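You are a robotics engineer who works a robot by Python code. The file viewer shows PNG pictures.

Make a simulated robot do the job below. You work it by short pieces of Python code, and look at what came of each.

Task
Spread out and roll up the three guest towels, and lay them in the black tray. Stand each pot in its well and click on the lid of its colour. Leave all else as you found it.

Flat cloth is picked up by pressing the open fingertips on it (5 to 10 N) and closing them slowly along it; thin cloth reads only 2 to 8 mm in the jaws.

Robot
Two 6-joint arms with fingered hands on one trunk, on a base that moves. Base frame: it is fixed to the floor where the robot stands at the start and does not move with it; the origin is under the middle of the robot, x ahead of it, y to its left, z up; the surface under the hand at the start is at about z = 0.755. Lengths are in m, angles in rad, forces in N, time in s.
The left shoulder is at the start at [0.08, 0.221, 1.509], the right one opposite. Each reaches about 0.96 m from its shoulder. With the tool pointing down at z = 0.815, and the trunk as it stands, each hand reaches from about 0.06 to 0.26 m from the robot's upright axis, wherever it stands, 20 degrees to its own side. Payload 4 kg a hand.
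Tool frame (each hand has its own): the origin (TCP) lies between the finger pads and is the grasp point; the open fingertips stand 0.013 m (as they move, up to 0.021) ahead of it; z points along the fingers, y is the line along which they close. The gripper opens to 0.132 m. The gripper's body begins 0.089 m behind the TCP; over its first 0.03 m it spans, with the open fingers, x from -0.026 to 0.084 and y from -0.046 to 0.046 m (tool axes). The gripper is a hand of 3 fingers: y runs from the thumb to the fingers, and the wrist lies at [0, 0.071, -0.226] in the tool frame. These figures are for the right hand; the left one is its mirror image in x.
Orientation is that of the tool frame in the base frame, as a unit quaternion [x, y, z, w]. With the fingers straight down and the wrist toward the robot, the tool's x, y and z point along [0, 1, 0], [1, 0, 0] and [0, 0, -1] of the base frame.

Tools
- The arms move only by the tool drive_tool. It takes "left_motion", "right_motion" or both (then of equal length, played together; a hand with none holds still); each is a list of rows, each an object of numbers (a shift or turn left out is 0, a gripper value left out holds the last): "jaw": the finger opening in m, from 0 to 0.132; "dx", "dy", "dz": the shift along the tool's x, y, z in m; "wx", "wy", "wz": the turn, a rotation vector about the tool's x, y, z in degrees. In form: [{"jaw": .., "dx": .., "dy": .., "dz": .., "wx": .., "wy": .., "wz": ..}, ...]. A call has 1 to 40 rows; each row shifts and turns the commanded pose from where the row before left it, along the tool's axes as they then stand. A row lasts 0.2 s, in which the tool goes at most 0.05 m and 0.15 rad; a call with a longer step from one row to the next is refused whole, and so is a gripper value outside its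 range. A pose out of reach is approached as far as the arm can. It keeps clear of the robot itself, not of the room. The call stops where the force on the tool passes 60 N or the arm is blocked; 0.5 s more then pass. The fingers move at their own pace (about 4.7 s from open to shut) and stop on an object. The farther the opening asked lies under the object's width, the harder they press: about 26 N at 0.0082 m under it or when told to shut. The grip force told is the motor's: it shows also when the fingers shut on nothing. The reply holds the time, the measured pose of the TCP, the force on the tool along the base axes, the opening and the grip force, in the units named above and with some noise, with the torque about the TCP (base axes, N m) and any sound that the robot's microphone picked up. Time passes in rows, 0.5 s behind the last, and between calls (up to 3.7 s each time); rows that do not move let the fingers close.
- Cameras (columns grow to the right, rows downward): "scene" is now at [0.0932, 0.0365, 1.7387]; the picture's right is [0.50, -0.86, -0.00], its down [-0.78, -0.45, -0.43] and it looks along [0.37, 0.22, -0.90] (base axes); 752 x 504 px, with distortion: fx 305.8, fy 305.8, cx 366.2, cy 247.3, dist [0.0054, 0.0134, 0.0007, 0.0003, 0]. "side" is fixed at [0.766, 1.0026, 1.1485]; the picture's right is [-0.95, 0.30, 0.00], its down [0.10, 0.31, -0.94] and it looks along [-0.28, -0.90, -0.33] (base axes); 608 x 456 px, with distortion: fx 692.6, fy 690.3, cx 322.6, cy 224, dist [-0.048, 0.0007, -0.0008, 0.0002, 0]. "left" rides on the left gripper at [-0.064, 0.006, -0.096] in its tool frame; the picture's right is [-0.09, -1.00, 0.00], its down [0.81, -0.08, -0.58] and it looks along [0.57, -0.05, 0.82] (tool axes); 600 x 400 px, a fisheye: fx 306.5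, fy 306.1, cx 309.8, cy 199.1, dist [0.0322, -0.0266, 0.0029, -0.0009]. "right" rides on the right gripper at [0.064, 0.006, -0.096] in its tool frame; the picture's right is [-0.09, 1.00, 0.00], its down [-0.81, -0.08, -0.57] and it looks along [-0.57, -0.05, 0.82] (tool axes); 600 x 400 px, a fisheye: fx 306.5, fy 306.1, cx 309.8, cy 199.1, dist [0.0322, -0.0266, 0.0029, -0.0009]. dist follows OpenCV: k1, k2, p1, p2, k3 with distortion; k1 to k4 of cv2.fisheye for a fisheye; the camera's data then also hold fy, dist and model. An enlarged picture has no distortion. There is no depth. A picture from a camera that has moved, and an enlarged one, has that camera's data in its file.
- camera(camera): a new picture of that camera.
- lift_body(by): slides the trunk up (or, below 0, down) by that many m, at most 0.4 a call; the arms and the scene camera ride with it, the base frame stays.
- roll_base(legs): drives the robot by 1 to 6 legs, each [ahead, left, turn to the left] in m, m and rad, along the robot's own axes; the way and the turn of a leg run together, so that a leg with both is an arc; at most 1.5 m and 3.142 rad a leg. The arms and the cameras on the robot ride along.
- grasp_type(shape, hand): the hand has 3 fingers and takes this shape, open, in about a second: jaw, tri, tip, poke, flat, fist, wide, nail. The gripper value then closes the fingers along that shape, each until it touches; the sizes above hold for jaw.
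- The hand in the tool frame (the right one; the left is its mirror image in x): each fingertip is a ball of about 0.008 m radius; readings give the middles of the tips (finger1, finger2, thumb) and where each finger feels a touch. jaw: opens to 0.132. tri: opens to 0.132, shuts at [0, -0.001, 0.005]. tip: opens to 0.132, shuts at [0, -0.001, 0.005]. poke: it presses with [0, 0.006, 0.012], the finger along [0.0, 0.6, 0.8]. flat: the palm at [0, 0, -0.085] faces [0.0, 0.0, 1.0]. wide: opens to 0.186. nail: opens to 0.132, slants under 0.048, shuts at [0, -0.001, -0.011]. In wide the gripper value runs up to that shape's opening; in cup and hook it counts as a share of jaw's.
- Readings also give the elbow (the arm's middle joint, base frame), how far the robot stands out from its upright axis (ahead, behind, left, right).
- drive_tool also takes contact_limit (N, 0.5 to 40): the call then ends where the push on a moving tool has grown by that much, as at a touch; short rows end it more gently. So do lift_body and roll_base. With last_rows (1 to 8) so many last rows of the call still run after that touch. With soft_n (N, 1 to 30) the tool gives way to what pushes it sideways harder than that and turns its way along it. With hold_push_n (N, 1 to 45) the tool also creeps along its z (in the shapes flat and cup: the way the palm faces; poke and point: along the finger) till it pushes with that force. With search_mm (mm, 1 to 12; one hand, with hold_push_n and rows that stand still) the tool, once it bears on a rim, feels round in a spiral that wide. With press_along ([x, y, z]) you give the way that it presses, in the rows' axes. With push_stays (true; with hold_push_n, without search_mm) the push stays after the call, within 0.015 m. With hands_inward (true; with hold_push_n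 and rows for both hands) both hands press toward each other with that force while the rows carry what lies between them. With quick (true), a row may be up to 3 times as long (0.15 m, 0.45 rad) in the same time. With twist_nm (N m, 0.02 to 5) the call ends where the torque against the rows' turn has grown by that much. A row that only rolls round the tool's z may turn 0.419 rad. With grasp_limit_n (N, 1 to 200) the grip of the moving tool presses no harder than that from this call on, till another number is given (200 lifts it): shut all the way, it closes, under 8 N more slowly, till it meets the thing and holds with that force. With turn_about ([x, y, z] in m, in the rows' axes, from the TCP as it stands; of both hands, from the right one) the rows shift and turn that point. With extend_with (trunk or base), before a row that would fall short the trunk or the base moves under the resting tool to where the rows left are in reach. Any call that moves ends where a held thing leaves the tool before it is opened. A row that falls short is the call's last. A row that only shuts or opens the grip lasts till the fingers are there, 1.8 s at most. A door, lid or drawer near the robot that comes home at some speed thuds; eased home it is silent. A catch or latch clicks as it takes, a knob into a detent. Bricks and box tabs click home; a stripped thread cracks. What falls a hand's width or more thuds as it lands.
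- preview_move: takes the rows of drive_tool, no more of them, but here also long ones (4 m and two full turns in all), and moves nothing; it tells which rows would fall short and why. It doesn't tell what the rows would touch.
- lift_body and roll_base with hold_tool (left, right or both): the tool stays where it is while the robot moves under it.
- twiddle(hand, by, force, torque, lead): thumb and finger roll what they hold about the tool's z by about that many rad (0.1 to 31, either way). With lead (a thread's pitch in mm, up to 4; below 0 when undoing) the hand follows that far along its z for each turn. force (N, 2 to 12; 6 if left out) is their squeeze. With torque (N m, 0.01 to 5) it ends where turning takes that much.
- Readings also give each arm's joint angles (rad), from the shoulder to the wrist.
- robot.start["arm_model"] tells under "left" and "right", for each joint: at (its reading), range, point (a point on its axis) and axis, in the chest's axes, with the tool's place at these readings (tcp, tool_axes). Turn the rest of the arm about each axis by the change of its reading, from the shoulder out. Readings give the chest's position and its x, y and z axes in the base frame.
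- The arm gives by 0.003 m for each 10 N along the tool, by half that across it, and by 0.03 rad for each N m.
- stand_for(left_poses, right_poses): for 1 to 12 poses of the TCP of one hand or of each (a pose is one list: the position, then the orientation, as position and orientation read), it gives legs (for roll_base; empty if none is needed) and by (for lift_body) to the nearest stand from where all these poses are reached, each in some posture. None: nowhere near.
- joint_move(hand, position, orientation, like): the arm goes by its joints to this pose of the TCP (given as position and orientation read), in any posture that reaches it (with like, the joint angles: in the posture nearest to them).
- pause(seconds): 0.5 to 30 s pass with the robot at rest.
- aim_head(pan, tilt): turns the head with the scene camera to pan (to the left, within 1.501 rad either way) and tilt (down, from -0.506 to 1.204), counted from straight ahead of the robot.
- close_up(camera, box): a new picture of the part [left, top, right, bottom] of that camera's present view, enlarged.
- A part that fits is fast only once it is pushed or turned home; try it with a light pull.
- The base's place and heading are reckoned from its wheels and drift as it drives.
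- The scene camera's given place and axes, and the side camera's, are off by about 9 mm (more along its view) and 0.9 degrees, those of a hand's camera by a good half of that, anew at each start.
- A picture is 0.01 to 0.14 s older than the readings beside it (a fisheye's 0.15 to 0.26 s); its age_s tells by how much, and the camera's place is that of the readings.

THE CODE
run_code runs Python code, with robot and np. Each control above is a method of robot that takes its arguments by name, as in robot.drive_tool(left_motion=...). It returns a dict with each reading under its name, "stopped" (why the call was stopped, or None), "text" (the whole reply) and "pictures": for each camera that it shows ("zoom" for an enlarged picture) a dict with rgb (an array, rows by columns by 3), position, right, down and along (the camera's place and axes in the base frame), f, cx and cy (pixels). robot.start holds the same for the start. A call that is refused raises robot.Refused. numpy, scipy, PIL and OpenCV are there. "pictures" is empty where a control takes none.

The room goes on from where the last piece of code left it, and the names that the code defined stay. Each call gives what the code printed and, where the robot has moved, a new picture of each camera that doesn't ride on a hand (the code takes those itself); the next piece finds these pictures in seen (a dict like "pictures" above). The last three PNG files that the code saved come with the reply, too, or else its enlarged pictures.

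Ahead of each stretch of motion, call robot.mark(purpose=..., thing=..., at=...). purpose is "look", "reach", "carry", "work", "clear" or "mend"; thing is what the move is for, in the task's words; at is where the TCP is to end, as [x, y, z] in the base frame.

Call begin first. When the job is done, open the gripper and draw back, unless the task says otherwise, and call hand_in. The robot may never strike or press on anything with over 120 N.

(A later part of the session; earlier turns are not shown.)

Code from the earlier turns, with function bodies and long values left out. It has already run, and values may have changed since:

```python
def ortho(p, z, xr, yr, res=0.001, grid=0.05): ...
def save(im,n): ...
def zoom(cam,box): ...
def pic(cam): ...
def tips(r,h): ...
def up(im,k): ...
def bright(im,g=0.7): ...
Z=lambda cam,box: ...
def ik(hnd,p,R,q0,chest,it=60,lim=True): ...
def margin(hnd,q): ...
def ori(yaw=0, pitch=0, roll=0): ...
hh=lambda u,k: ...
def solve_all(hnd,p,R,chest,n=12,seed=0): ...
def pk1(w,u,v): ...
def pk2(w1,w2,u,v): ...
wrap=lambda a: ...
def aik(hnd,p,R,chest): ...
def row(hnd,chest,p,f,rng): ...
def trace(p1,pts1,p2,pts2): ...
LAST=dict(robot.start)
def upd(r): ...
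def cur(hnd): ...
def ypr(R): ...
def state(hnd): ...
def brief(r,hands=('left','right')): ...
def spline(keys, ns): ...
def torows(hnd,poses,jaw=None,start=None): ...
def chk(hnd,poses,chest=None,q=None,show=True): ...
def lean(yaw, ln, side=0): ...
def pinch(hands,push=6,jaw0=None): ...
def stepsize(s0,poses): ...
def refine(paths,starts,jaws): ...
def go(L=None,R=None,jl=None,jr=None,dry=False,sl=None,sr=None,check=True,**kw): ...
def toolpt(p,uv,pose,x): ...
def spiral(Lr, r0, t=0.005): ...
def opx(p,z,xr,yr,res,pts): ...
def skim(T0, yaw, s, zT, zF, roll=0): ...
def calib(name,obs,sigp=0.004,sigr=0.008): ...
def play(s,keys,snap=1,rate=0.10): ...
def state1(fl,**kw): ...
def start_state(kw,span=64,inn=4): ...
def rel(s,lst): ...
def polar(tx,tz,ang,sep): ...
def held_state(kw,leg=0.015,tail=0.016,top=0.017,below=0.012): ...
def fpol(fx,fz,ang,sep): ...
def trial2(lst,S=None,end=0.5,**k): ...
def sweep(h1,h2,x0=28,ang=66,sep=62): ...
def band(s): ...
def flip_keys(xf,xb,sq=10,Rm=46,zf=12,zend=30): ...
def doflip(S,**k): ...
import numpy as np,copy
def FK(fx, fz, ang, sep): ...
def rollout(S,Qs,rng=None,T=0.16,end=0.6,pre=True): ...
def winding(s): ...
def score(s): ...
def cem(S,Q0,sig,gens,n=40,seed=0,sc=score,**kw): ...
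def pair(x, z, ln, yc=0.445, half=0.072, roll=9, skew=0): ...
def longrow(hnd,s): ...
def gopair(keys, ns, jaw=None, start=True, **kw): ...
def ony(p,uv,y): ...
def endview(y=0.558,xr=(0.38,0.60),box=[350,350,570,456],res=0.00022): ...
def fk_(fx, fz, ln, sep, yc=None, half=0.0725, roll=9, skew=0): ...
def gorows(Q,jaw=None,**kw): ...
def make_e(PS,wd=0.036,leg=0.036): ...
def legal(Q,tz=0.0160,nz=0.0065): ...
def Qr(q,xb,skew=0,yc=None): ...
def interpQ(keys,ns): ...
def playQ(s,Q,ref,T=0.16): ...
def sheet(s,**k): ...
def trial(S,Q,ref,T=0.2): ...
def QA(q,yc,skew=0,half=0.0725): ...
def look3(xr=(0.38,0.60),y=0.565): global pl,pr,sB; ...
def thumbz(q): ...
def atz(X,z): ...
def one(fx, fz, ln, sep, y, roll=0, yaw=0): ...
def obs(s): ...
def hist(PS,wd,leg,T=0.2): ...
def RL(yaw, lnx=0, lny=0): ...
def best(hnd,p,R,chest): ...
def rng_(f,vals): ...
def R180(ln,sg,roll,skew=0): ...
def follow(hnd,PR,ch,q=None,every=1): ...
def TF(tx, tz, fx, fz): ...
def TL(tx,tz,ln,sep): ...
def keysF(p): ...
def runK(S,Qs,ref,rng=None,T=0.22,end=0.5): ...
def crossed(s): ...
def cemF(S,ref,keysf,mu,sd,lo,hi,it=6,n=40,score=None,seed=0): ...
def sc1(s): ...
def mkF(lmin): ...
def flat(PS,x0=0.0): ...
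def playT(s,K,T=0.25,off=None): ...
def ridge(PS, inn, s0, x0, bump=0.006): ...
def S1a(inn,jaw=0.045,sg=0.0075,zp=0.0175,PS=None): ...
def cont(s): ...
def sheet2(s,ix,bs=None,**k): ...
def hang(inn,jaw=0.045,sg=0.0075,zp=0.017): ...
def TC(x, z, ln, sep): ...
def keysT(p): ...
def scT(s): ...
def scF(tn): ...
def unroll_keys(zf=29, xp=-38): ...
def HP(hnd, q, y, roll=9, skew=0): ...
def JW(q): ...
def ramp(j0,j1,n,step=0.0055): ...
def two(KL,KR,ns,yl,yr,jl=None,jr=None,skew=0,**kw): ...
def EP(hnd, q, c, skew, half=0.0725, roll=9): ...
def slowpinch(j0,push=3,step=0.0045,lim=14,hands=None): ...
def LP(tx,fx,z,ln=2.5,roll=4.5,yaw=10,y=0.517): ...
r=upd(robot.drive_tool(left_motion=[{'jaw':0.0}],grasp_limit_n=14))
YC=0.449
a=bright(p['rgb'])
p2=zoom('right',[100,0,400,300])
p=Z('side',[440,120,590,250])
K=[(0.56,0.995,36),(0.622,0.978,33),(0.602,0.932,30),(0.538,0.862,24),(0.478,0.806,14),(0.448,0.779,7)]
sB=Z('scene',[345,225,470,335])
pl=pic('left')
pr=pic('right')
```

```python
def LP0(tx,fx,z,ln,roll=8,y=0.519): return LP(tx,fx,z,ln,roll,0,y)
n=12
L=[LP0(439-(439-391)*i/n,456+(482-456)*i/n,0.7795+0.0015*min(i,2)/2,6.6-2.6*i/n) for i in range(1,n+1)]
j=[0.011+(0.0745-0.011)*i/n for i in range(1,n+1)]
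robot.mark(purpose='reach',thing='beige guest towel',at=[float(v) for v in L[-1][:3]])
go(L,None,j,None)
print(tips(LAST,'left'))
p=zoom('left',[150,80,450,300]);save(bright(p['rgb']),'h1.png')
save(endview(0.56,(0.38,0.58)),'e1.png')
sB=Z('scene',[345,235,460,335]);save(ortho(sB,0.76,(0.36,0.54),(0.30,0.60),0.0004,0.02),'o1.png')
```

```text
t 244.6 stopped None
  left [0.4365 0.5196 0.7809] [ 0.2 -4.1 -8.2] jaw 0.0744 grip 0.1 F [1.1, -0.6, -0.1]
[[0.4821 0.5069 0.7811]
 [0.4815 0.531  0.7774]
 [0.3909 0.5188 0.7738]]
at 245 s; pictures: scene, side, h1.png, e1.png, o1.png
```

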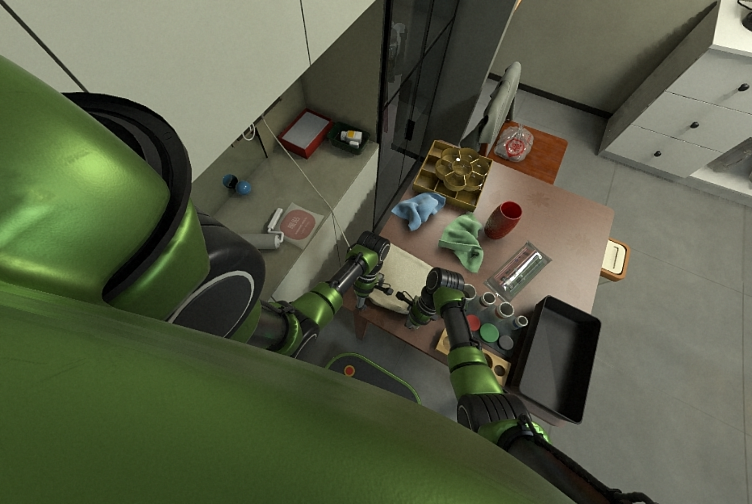

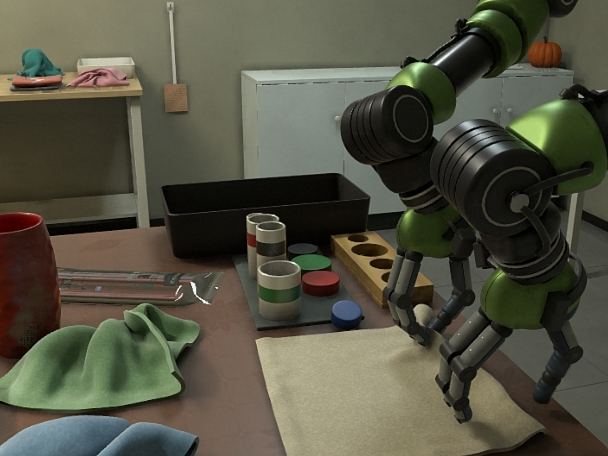

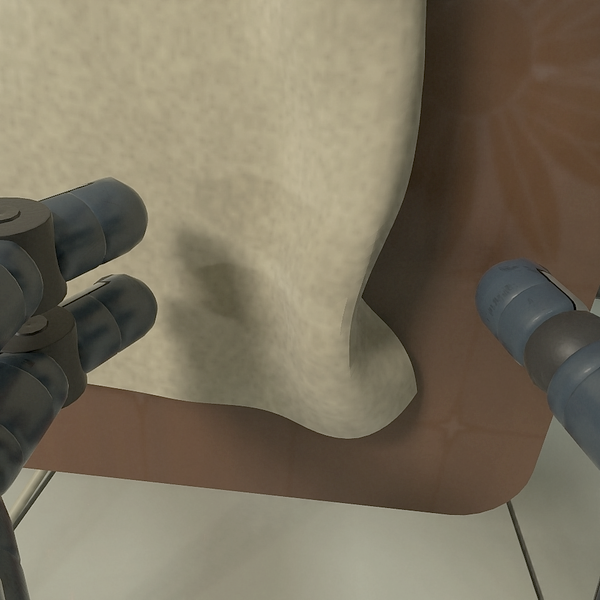

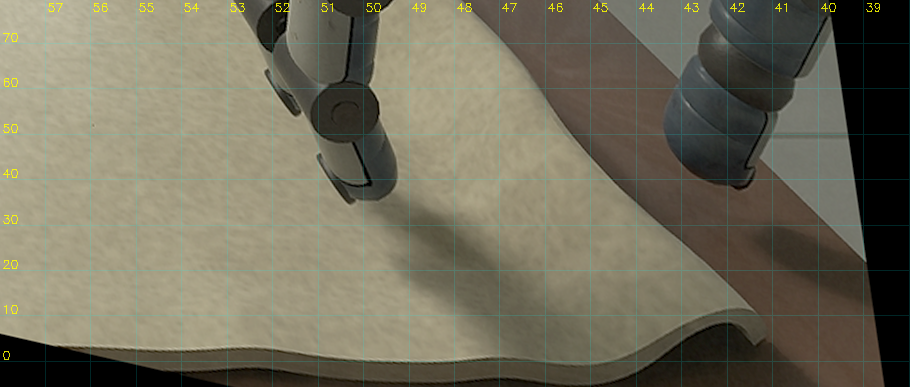

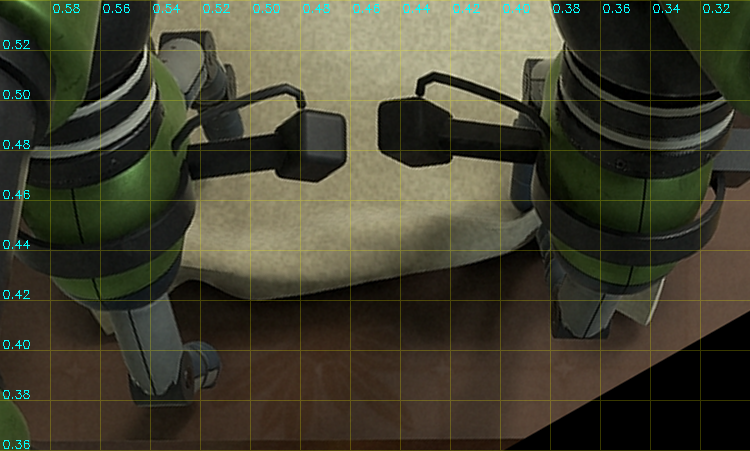

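```python
L=[LP0(398,485,0.778,4),LP0(405,487,0.775,4),LP0(409,487,0.7725,4)]
robot.mark(purpose='reach',thing='beige guest towel',at=[float(v) for v in L[-1][:3]])
go(L,None,[0.0705,0.0655,0.0615],None)
print(tips(LAST,'left'))
j0=0.0615
rows=[{'dz':0.0}]*2
for i in range(1,7): rows+=[{'jaw':float(j0-0.006*i),'wx':-0.6,'dy':0.0022},{'dz':0.0}]
r=upd(robot.drive_tool(left_motion=rows,hold_push_n=3));brief(r,['left'])
print(tips(LAST,'left'))
p=zoom('left',[150,80,450,300]);save(bright(p['rgb']),'h1.png')
save(endview(0.56,(0.38,0.58)),'e1.png')
```

```text
t 245.7 stopped None
  left [0.4479 0.5192 0.7727] [-0.2 -4.2 -7.7] jaw 0.0605 grip 0.0 F [0.6, -0.6, 1.4]
[[0.4873 0.506  0.7723]
 [0.4867 0.5304 0.7688]
 [0.4095 0.5185 0.7665]]
t 249.2 stopped None
  left [0.4614 0.5189 0.7721] [ 0.5 -7.4 -7.6] jaw 0.0239 grip 0.3 F [-0.5, -1.4, 4.1]
[[0.4826 0.5065 0.7712]
 [0.4811 0.5304 0.7678]
 [0.4417 0.5183 0.7667]]
at 249 s; pictures: scene, side, h1.png, e1.png
```

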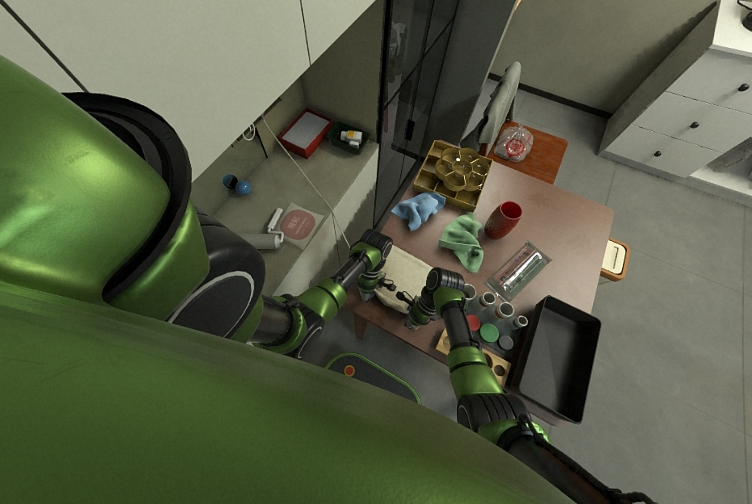

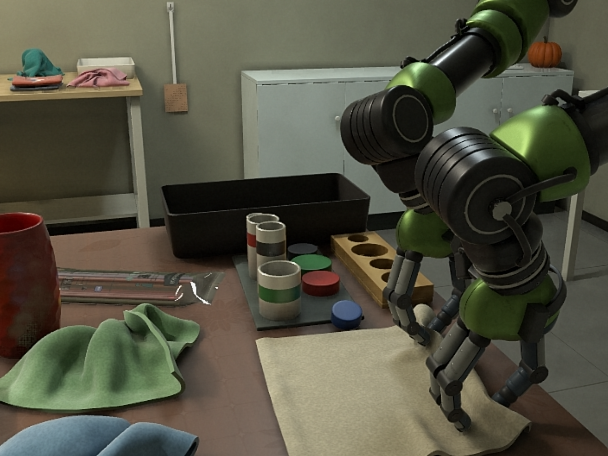

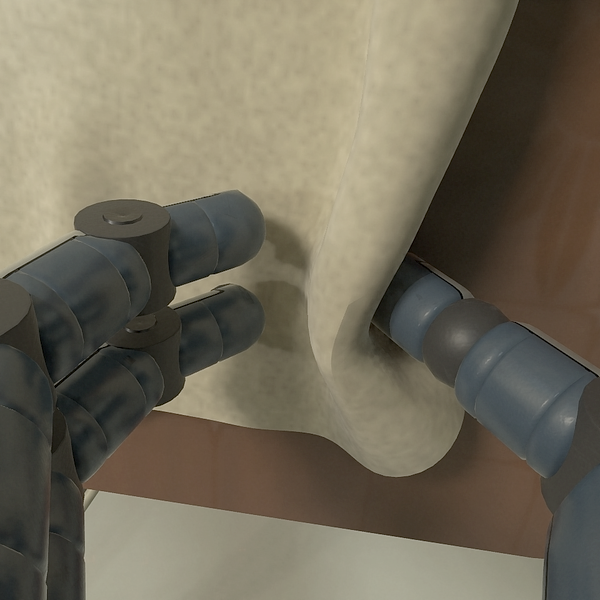

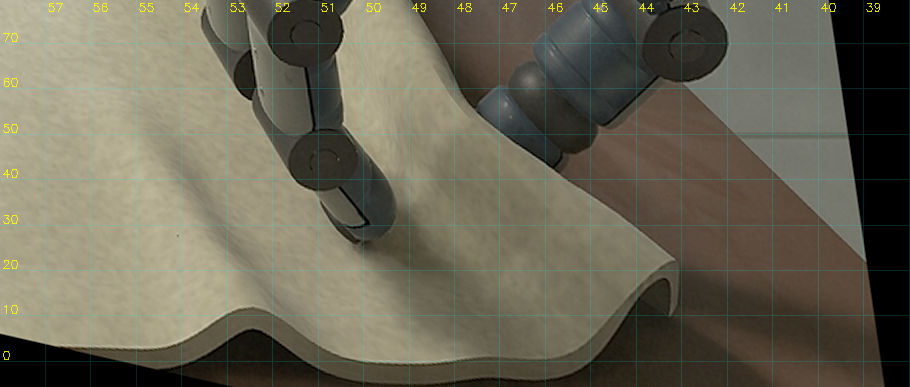

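```python
rows=[]
for jv in (0.018,0.012,0.006): rows+=[{'jaw':jv,'wx':-0.5,'dy':0.0015},{'dz':0.0}]
rows+=[{'jaw':0.0}]
robot.mark(purpose='reach',thing='beige guest towel',at=[0.466,0.519,0.772])
r=upd(robot.drive_tool(left_motion=rows,hold_push_n=2.5));brief(r,['left'])
print(tips(LAST,'left'))
p=zoom('left',[150,80,450,300]);save(bright(p['rgb']),'h1.png')
save(endview(0.56,(0.38,0.58)),'e1.png')
sB=Z('scene',[345,235,460,335]);save(ortho(sB,0.77,(0.36,0.54),(0.30,0.60),0.0004,0.02),'o1.png')
```

```text
t 251.3 stopped None
  left [0.4663 0.5186 0.7701] [ 0.5 -9.  -7.8] jaw 0.0077 grip 13.4 F [0.3, -0.7, 2.5]
[[0.4761 0.5065 0.769 ]
 [0.4766 0.5297 0.766 ]
 [0.4585 0.5185 0.7669]]
at 251 s; pictures: scene, side, h1.png, e1.png, o1.png
```

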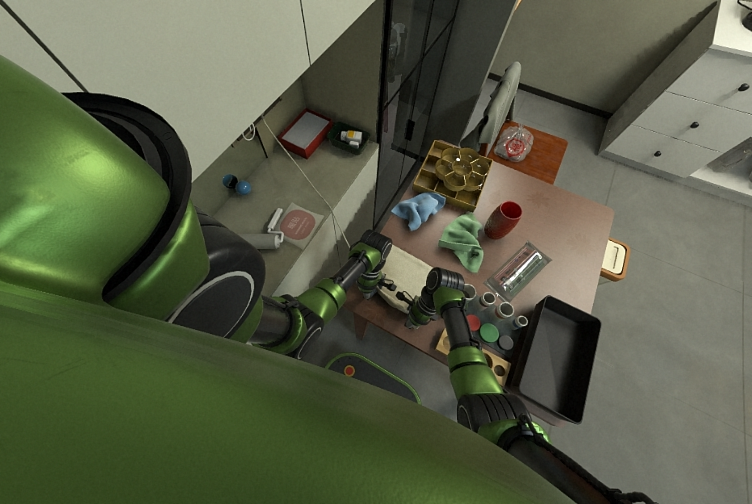

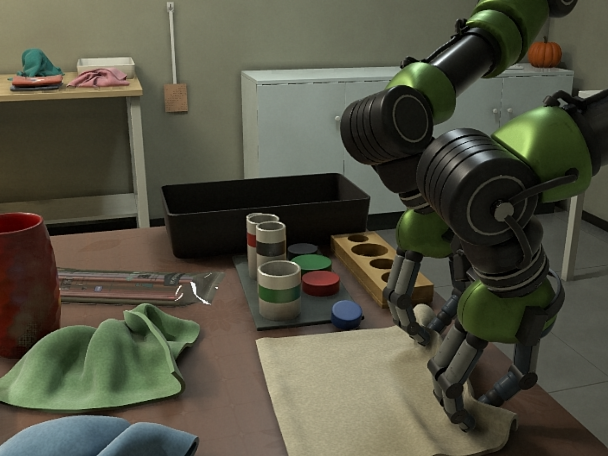

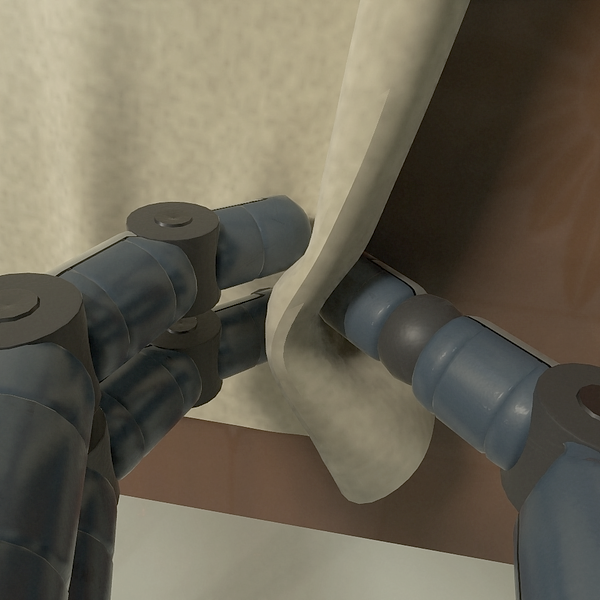

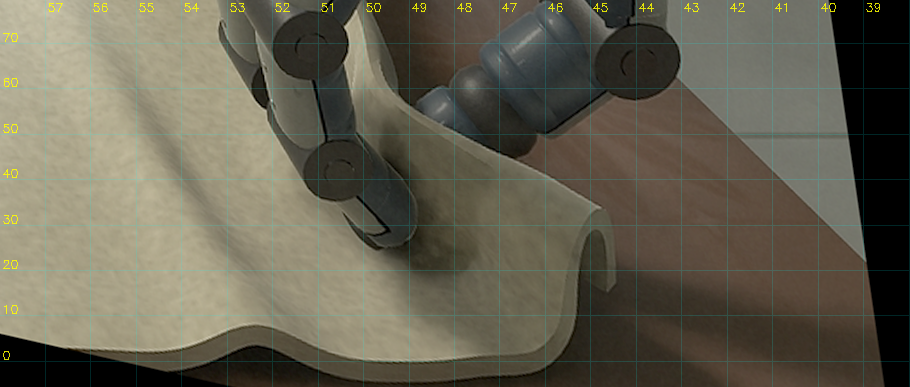

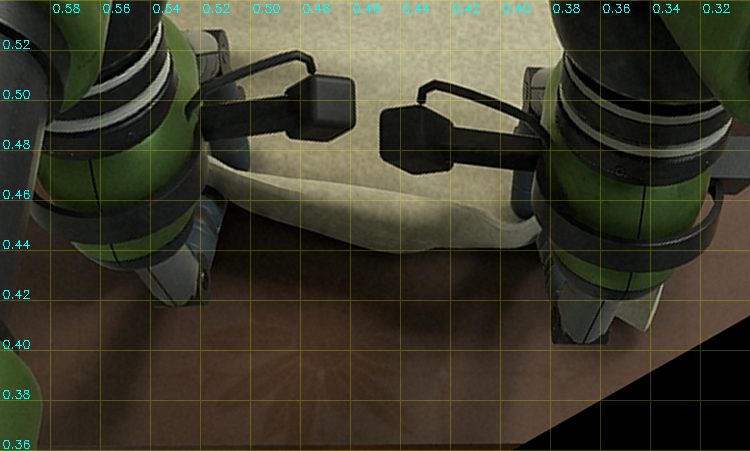

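```python
def S1path(K,ns,offL=0.0,offR=0.0,yc=0.449,half=0.073):
    Ls=[state('left')];Rs=[state('right')]
    for k in K:
        l,r=pair(k[0],k[1],k[2],yc,half,9,0);a=np.radians(k[2]);d=np.array([np.sin(a),0,-np.cos(a),0,0,0]);w=k[3] if len(k)>3 else 1
        Ls.append(l+d*offL*w);Rs.append(r+d*offR*w)
    return spline(Ls,ns),spline(Rs,ns)
K=[(0.445,0.815,13,1),(0.42,0.90,30),(0.365,0.965,42),(0.335,0.955,45),(0.335,0.93,44),(0.385,0.925,40),(0.46,0.885,35),(0.515,0.84,33),(0.548,0.812,32)]
ns=[2,3,3,2,1,2,3,2,2]
L,R=S1path(K,ns,0.008)
go(L,R,None,None,dry=True)
```

```text
left margin,row,joint (np.float64(0.2), 1, 4) max step 0.17 end q [-0.07 -0.04  1.35  0.13 -1.45 -0.05]
right margin,row,joint (np.float64(0.31), 1, 4) max step 0.17 end q [-0.54  0.1   1.22  0.18 -1.38  0.41]
20 rows; every row is in reach
left fingertips at the last pose, as now bent (base frame): [[0.561, 0.51, 0.808], [0.563, 0.533, 0.805], [0.546, 0.522, 0.799]]
right fingertips at the last pose, as now bent (base frame): [[0.556, 0.389, 0.815], [0.558, 0.365, 0.811], [0.542, 0.377, 0.806]]
at 251 s; pictures: scene, side
```

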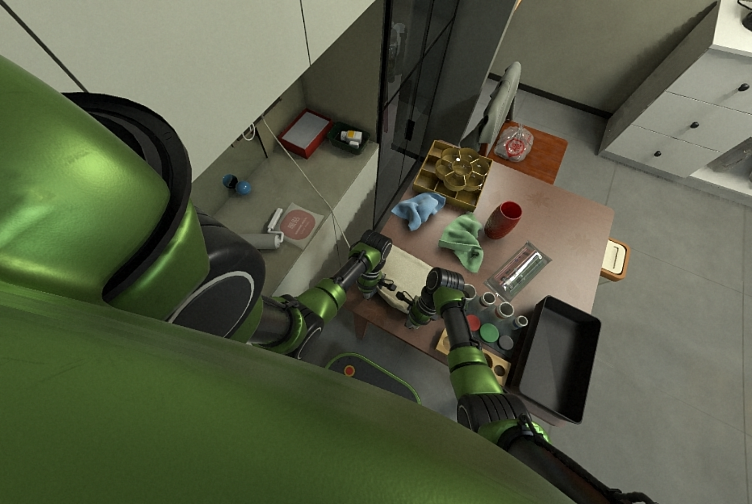

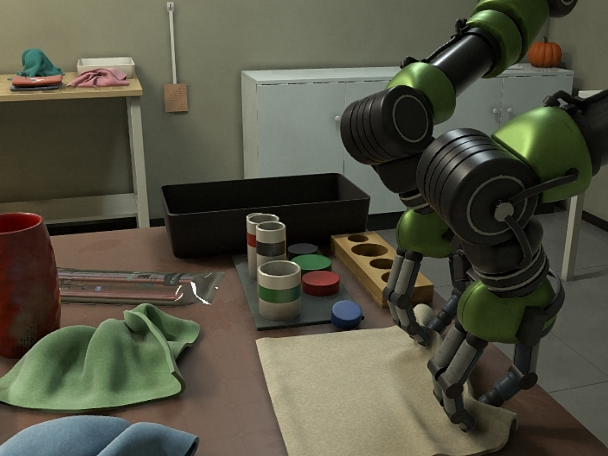

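```python
K=[(0.445,0.815,13),(0.42,0.90,30),(0.36,0.962,42),(0.322,0.955,45),(0.322,0.93,44)]
L,R=S1path(K,[2,3,3,2,1],0.008)
robot.mark(purpose='work',thing='beige guest towel',at=[float(v) for v in R[-1][:3]])
go(L,R,None,None)
pl=pic('left');pr=pic('right');save(np.hstack([bright(pl['rgb']),bright(pr['rgb'])]),'h1.png')
save(up(bright(Z('side',[400,150,608,456])['rgb']),1.6),'e1.png')
```

```text
t 254.9 stopped None
  left [0.3261 0.5219 0.9233] [  0.  -44.1  -8.9] jaw 0.0056 grip 6.1 F [0.4, -1.6, -0.2]
  right [0.3216 0.3757 0.9292] [  0.1 -44.    8.7] jaw 0.0081 grip 13.8 F [-1.0, 0.7, 0.3]
at 257 s; pictures: scene, side, h1.png, e1.png
```

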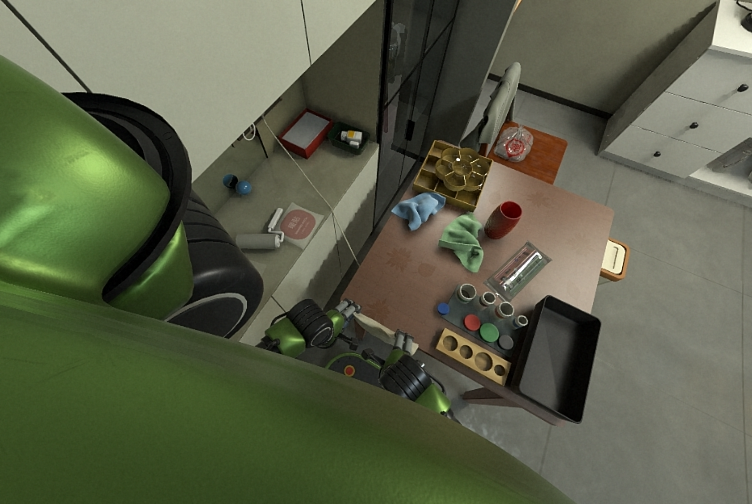

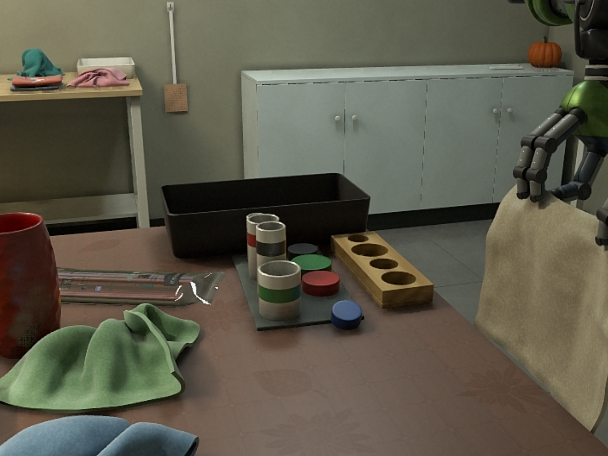

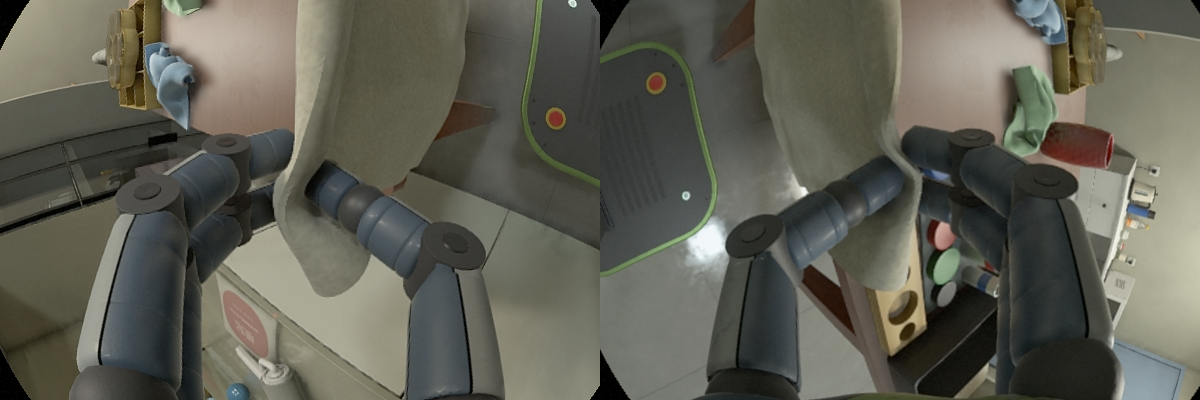

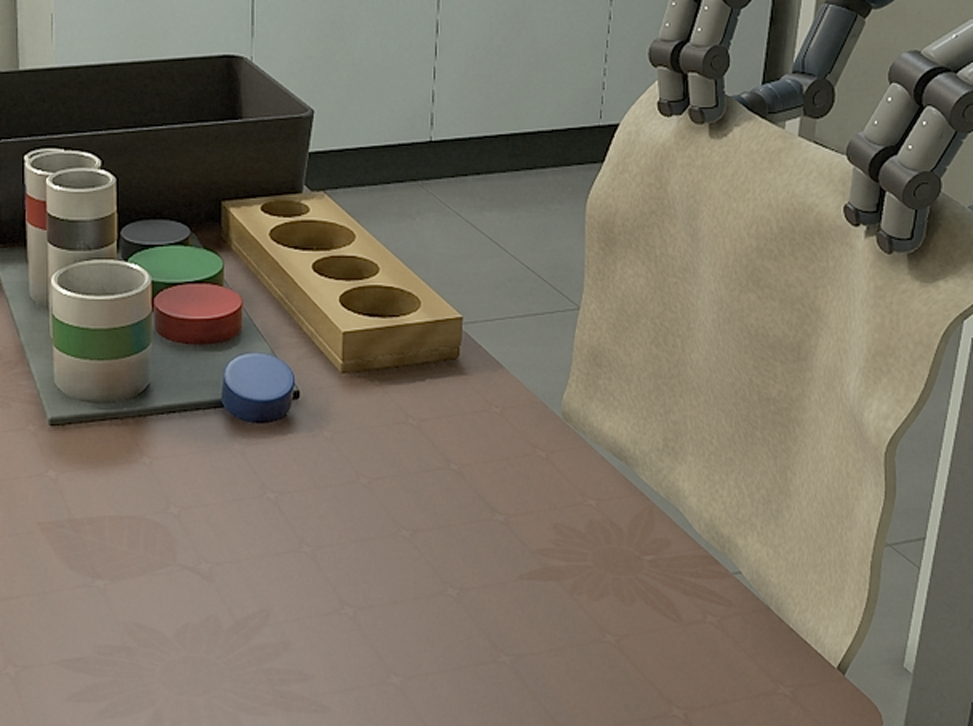

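```python
K=[(0.385,0.922,40),(0.46,0.885,36),(0.52,0.845,36),(0.556,0.815,40)]
L,R=S1path(K,[2,3,2,2],0.008)
robot.mark(purpose='work',thing='beige guest towel',at=[float(v) for v in R[-1][:3]])
go(L,R,None,None)
print(tips(LAST,'left'),tips(LAST,'right'))
look3((0.38,0.60),0.568)
```

```text
t 259.1 stopped None
  left [0.562  0.522  0.8087] [ -0.1 -39.9  -9. ] jaw 0.0047 grip 6.2 F [0.1, -1.6, -0.2]
  right [0.557  0.3776 0.8147] [  0.1 -39.9   9. ] jaw 0.0081 grip 13.7 F [-0.8, 0.5, 0.2]
[[0.5713 0.5096 0.8125]
 [0.5745 0.5327 0.8099]
 [0.558  0.5218 0.8026]] [[0.5651 0.3898 0.8193]
 [0.5664 0.3664 0.8151]
 [0.5512 0.378  0.8087]]
at 259 s; pictures: scene, side, e1.png, h1.png, o1.png
```

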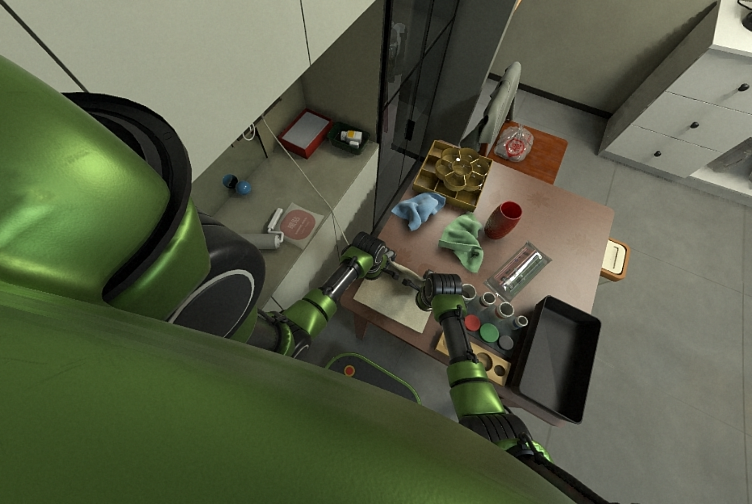

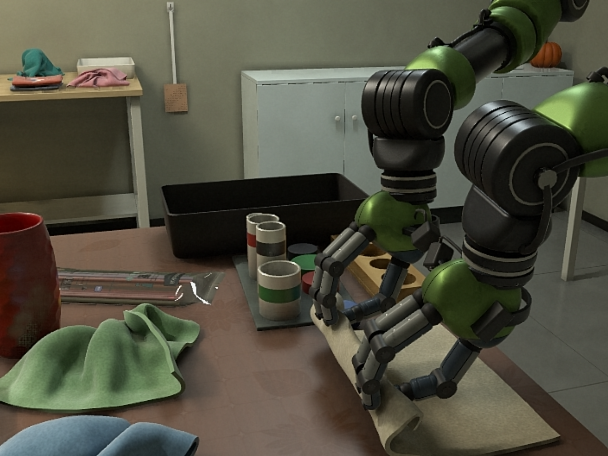

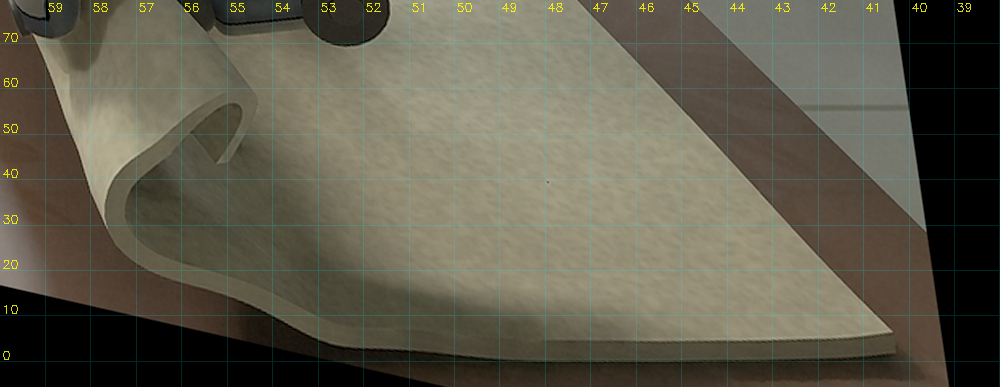

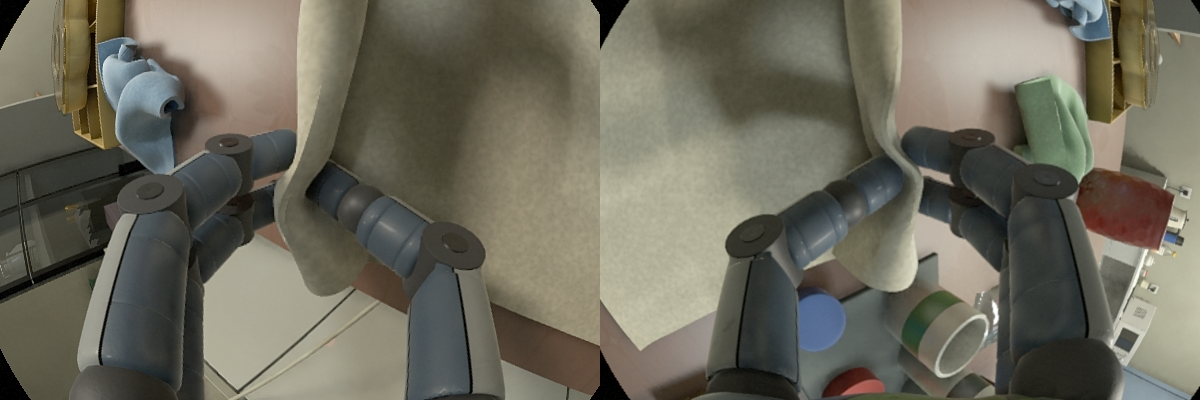

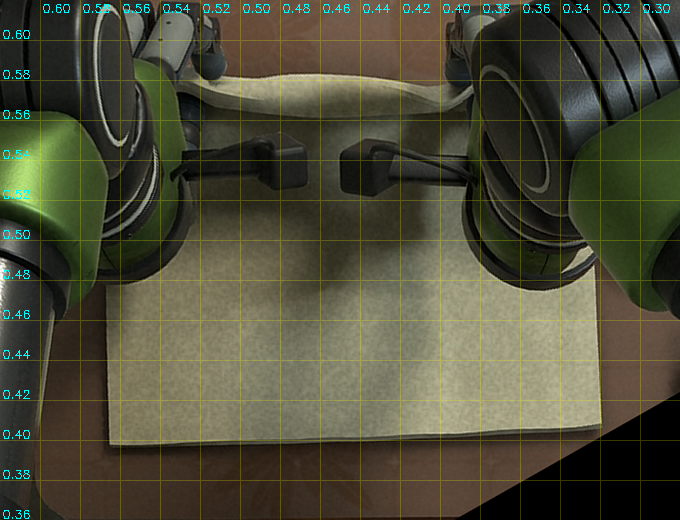

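```python
sg=17.5
KR=[TC(557,59,40,sg),TC(565,47,48,sg),TC(562,37,54,sg),TL(545,19,54,sg)]
KL=[TC(562,53,40,sg),TC(570,43,48,sg),TC(568,35,54,sg),TL(553,19,54,sg)]
QL=interpQ(KL,[2,2,2]);QR=interpQ(KR,[2,2,2])
robot.mark(purpose='work',thing='beige guest towel',at=[0.548,0.377,0.785])
go([HP('left',q,0.521) for q in QL],[HP('right',q,0.376) for q in QR],None,None)
print(tips(LAST,'left'),tips(LAST,'right'))
look3((0.42,0.62),0.568)
```

```text
t 261.0 stopped None
  left [0.5551 0.5206 0.7845] [  0.3 -54.2  -9.2] jaw 0.005 grip 5.9 F [0.3, -2.3, 0.1]
  right [0.5462 0.3758 0.7845] [ -0.4 -54.    9.7] jaw 0.0081 grip 14.2 F [-1.1, 1.1, -0.2]
[[0.5633 0.5083 0.7905]
 [0.5672 0.5323 0.7896]
 [0.5527 0.5204 0.7776]] [[0.553  0.388  0.791 ]
 [0.5567 0.3646 0.7883]
 [0.5421 0.3763 0.7772]]
at 261 s; pictures: scene, side, e1.png, h1.png, o1.png
```

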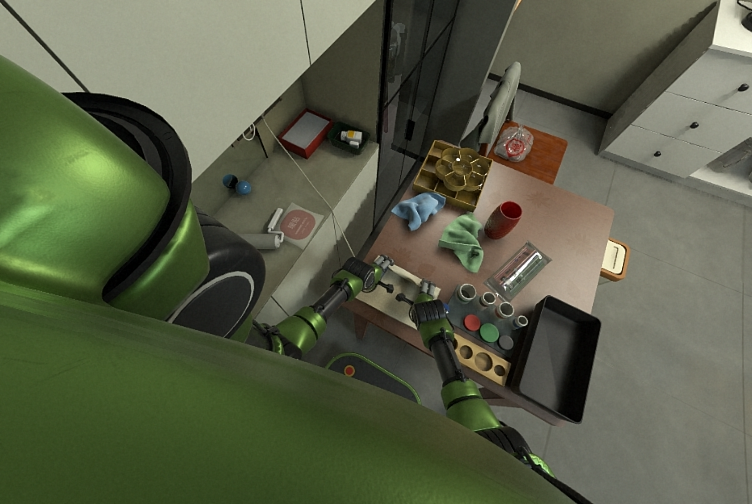

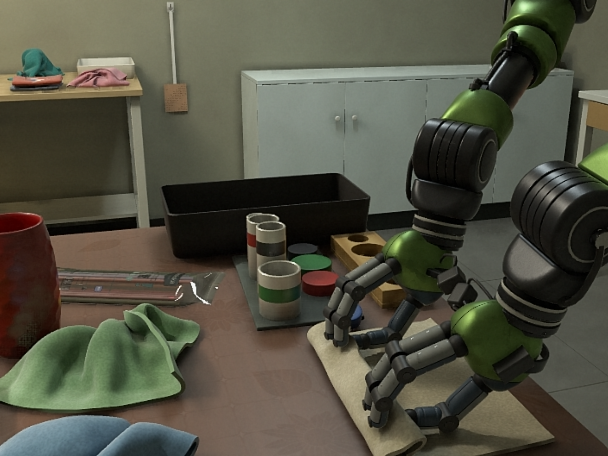

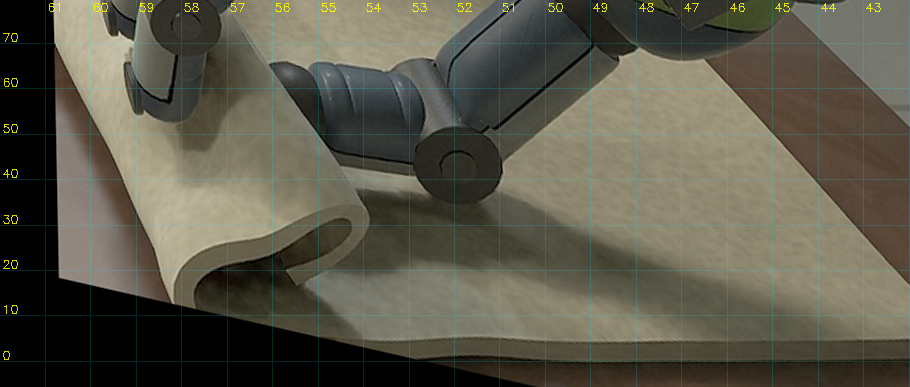

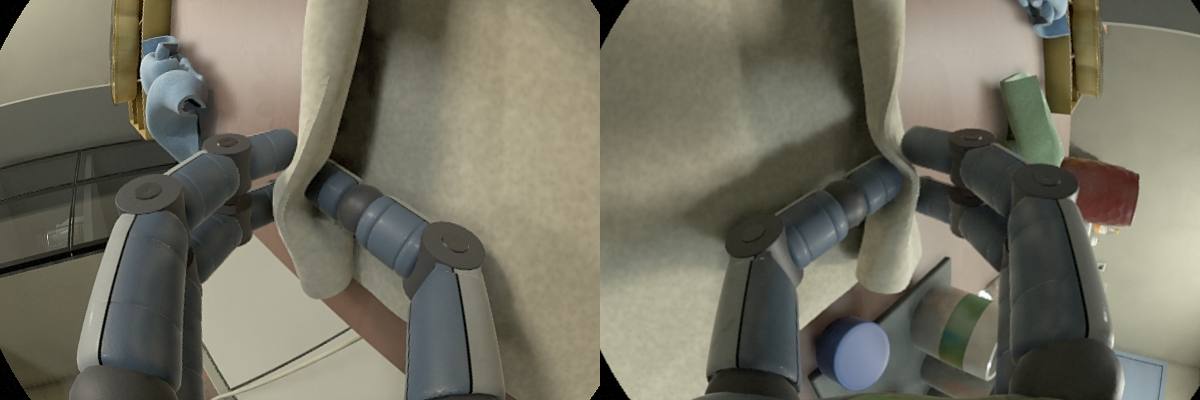

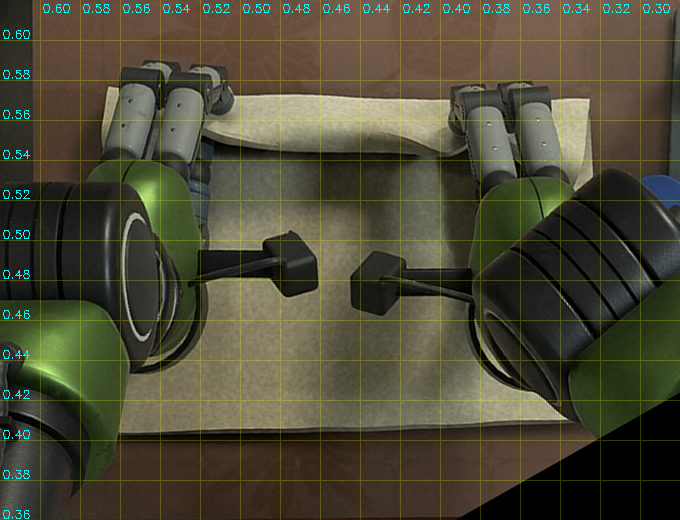

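```python
KR=[TL(545,19,54,17.5),TL(533,18.5,36,25),TF(518,17.3,550,28.5),TF(504,17,547,24.5)]
KL=[TL(553,19,54,17.5),TL(541,18.5,36,25),TF(524,17.3,556,28.5),TF(509,17,552,24.5)]
robot.mark(purpose='work',thing='beige guest towel',at=[0.525,0.376,0.781])
two(KL,KR,[3,3,3],0.521,0.376)
print(tips(LAST,'left'),tips(LAST,'right'))
look3((0.42,0.62),0.568)
```

```text
t 263.9 stopped None
  left [0.5299 0.521  0.7804] [  0.2 -10.1  -9. ] jaw 0.0257 grip 0.1 F [1.1, -0.7, 0.0]
  right [0.525  0.3758 0.7806] [ -0.  -10.1   8.6] jaw 0.0254 grip 0.2 F [0.4, 0.4, 0.4]
[[0.5515 0.5088 0.7798]
 [0.5526 0.532  0.7772]
 [0.5073 0.5203 0.7732]] [[0.5458 0.3881 0.7794]
 [0.5483 0.365  0.7772]
 [0.5027 0.377  0.7723]]
at 264 s; pictures: scene, side, e1.png, h1.png, o1.png
```

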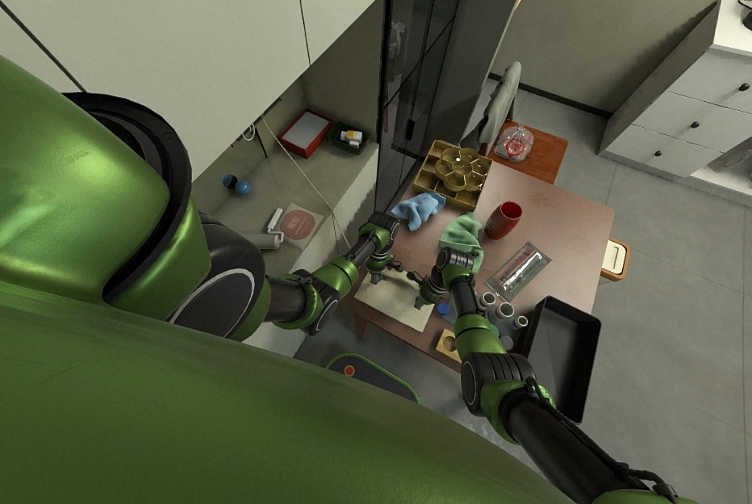

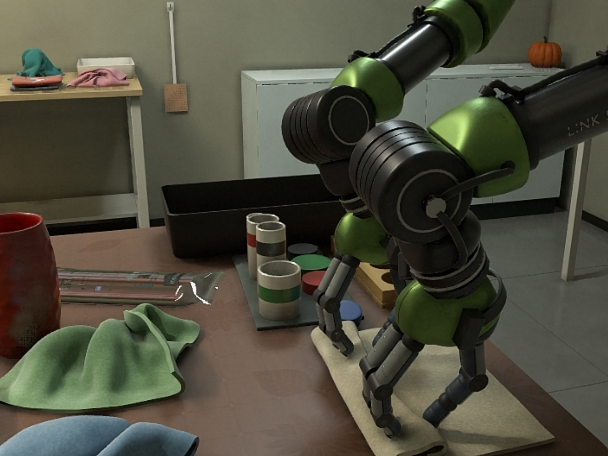

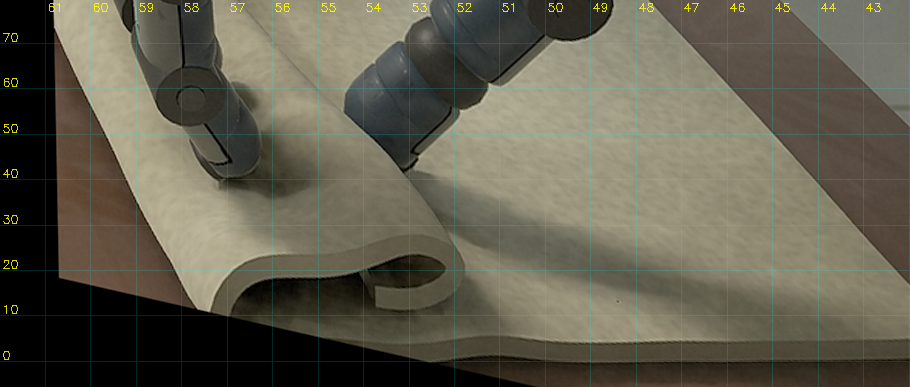

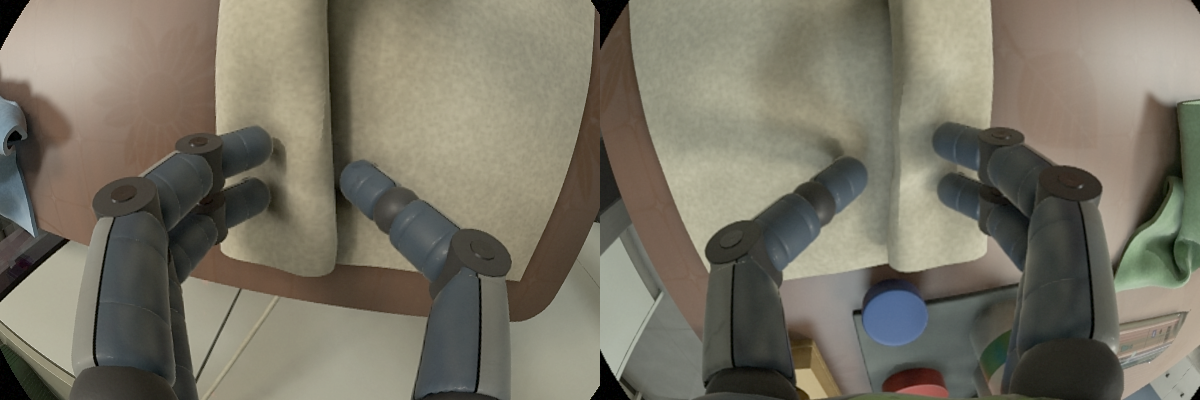

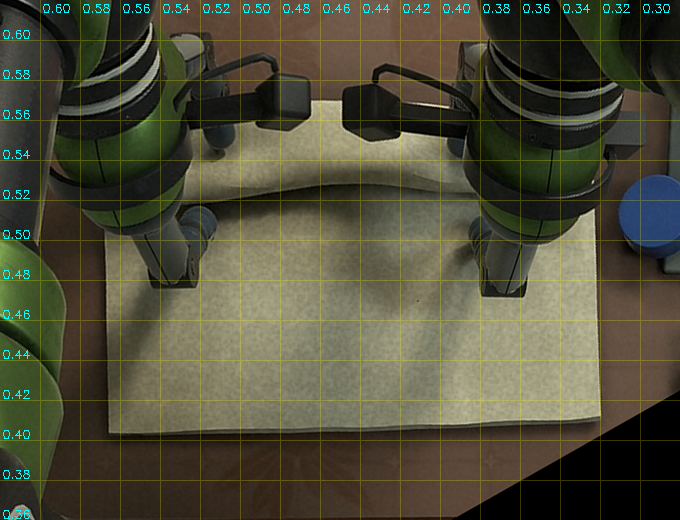

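```python
for cz in (1.53,1.51,1.49,1.47,1.45,1.43):
    row=[]
    for x in (0.46,0.48,0.50,0.52,0.54,0.56):
        o=[]
        for hnd,sg_,y in (('left',1,0.521),('right',-1,0.376)):
            def ok(l):
                R=ori(*pair(x,0.775,l,0.449,0.0725,9,0)[0 if sg_>0 else 1][3:]);m,q=best(hnd,[x,y,0.775],R,[0.0745,0.361,cz]);return m if (q is not None and q[2]>0.3) else -1
            r_=rng_(ok,range(-24,25,2));o.append(r_[0] if r_ else 99)
        row.append(tuple(o))
    print(cz,row)
```

```text
1.53 [(-16, -10), (-14, -6), (-10, -2), (-6, 0), (-4, 4), (0, 8)]
1.51 [(-4, -14), (-18, -10), (-14, -6), (-10, -4), (-8, 0), (-4, 4)]
1.49 [(4, -18), (2, -14), (-18, -10), (-14, -8), (-12, -4), (-8, 0)]
1.47 [(8, -22), (8, -18), (6, -14), (6, -12), (4, -8), (-10, -4)]
1.45 [(12, 0), (12, -2), (12, -18), (10, -14), (10, -10), (8, -8)]
1.43 [(16, 6), (16, 4), (16, 4), (16, 2), (14, -14), (14, -10)]
at 264 s; pictures: none, as the robot has not moved
```

```python
robot.mark(purpose='work',thing='beige guest towel',at=[float(v) for v in state('right')[:3]])
r=upd(robot.lift_body(by=-0.03,hold_tool='both'));brief(r,['left','right']);print(r['chest position'])
print(tips(LAST,'left'),tips(LAST,'right'))
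look3((0.42,0.62),0.568)
```

```text
t 264.9 stopped None
  left [0.5294 0.5208 0.7805] [  0.1 -10.1  -9. ] jaw 0.0257 grip 0.0 F [1.0, -0.4, 0.0]
  right [0.5243 0.3761 0.7806] [ -0.  -10.    8.7] jaw 0.0254 grip 0.0 F [0.1, 0.1, 0.4]
[0.0747, 0.3609, 1.5007]
[[0.551  0.5085 0.7799]
 [0.5521 0.5318 0.7773]
 [0.5068 0.5201 0.7733]] [[0.5451 0.3884 0.7794]
 [0.5476 0.3653 0.7772]
 [0.502  0.3773 0.7723]]
at 265 s; pictures: scene, side, e1.png, h1.png, o1.png
```

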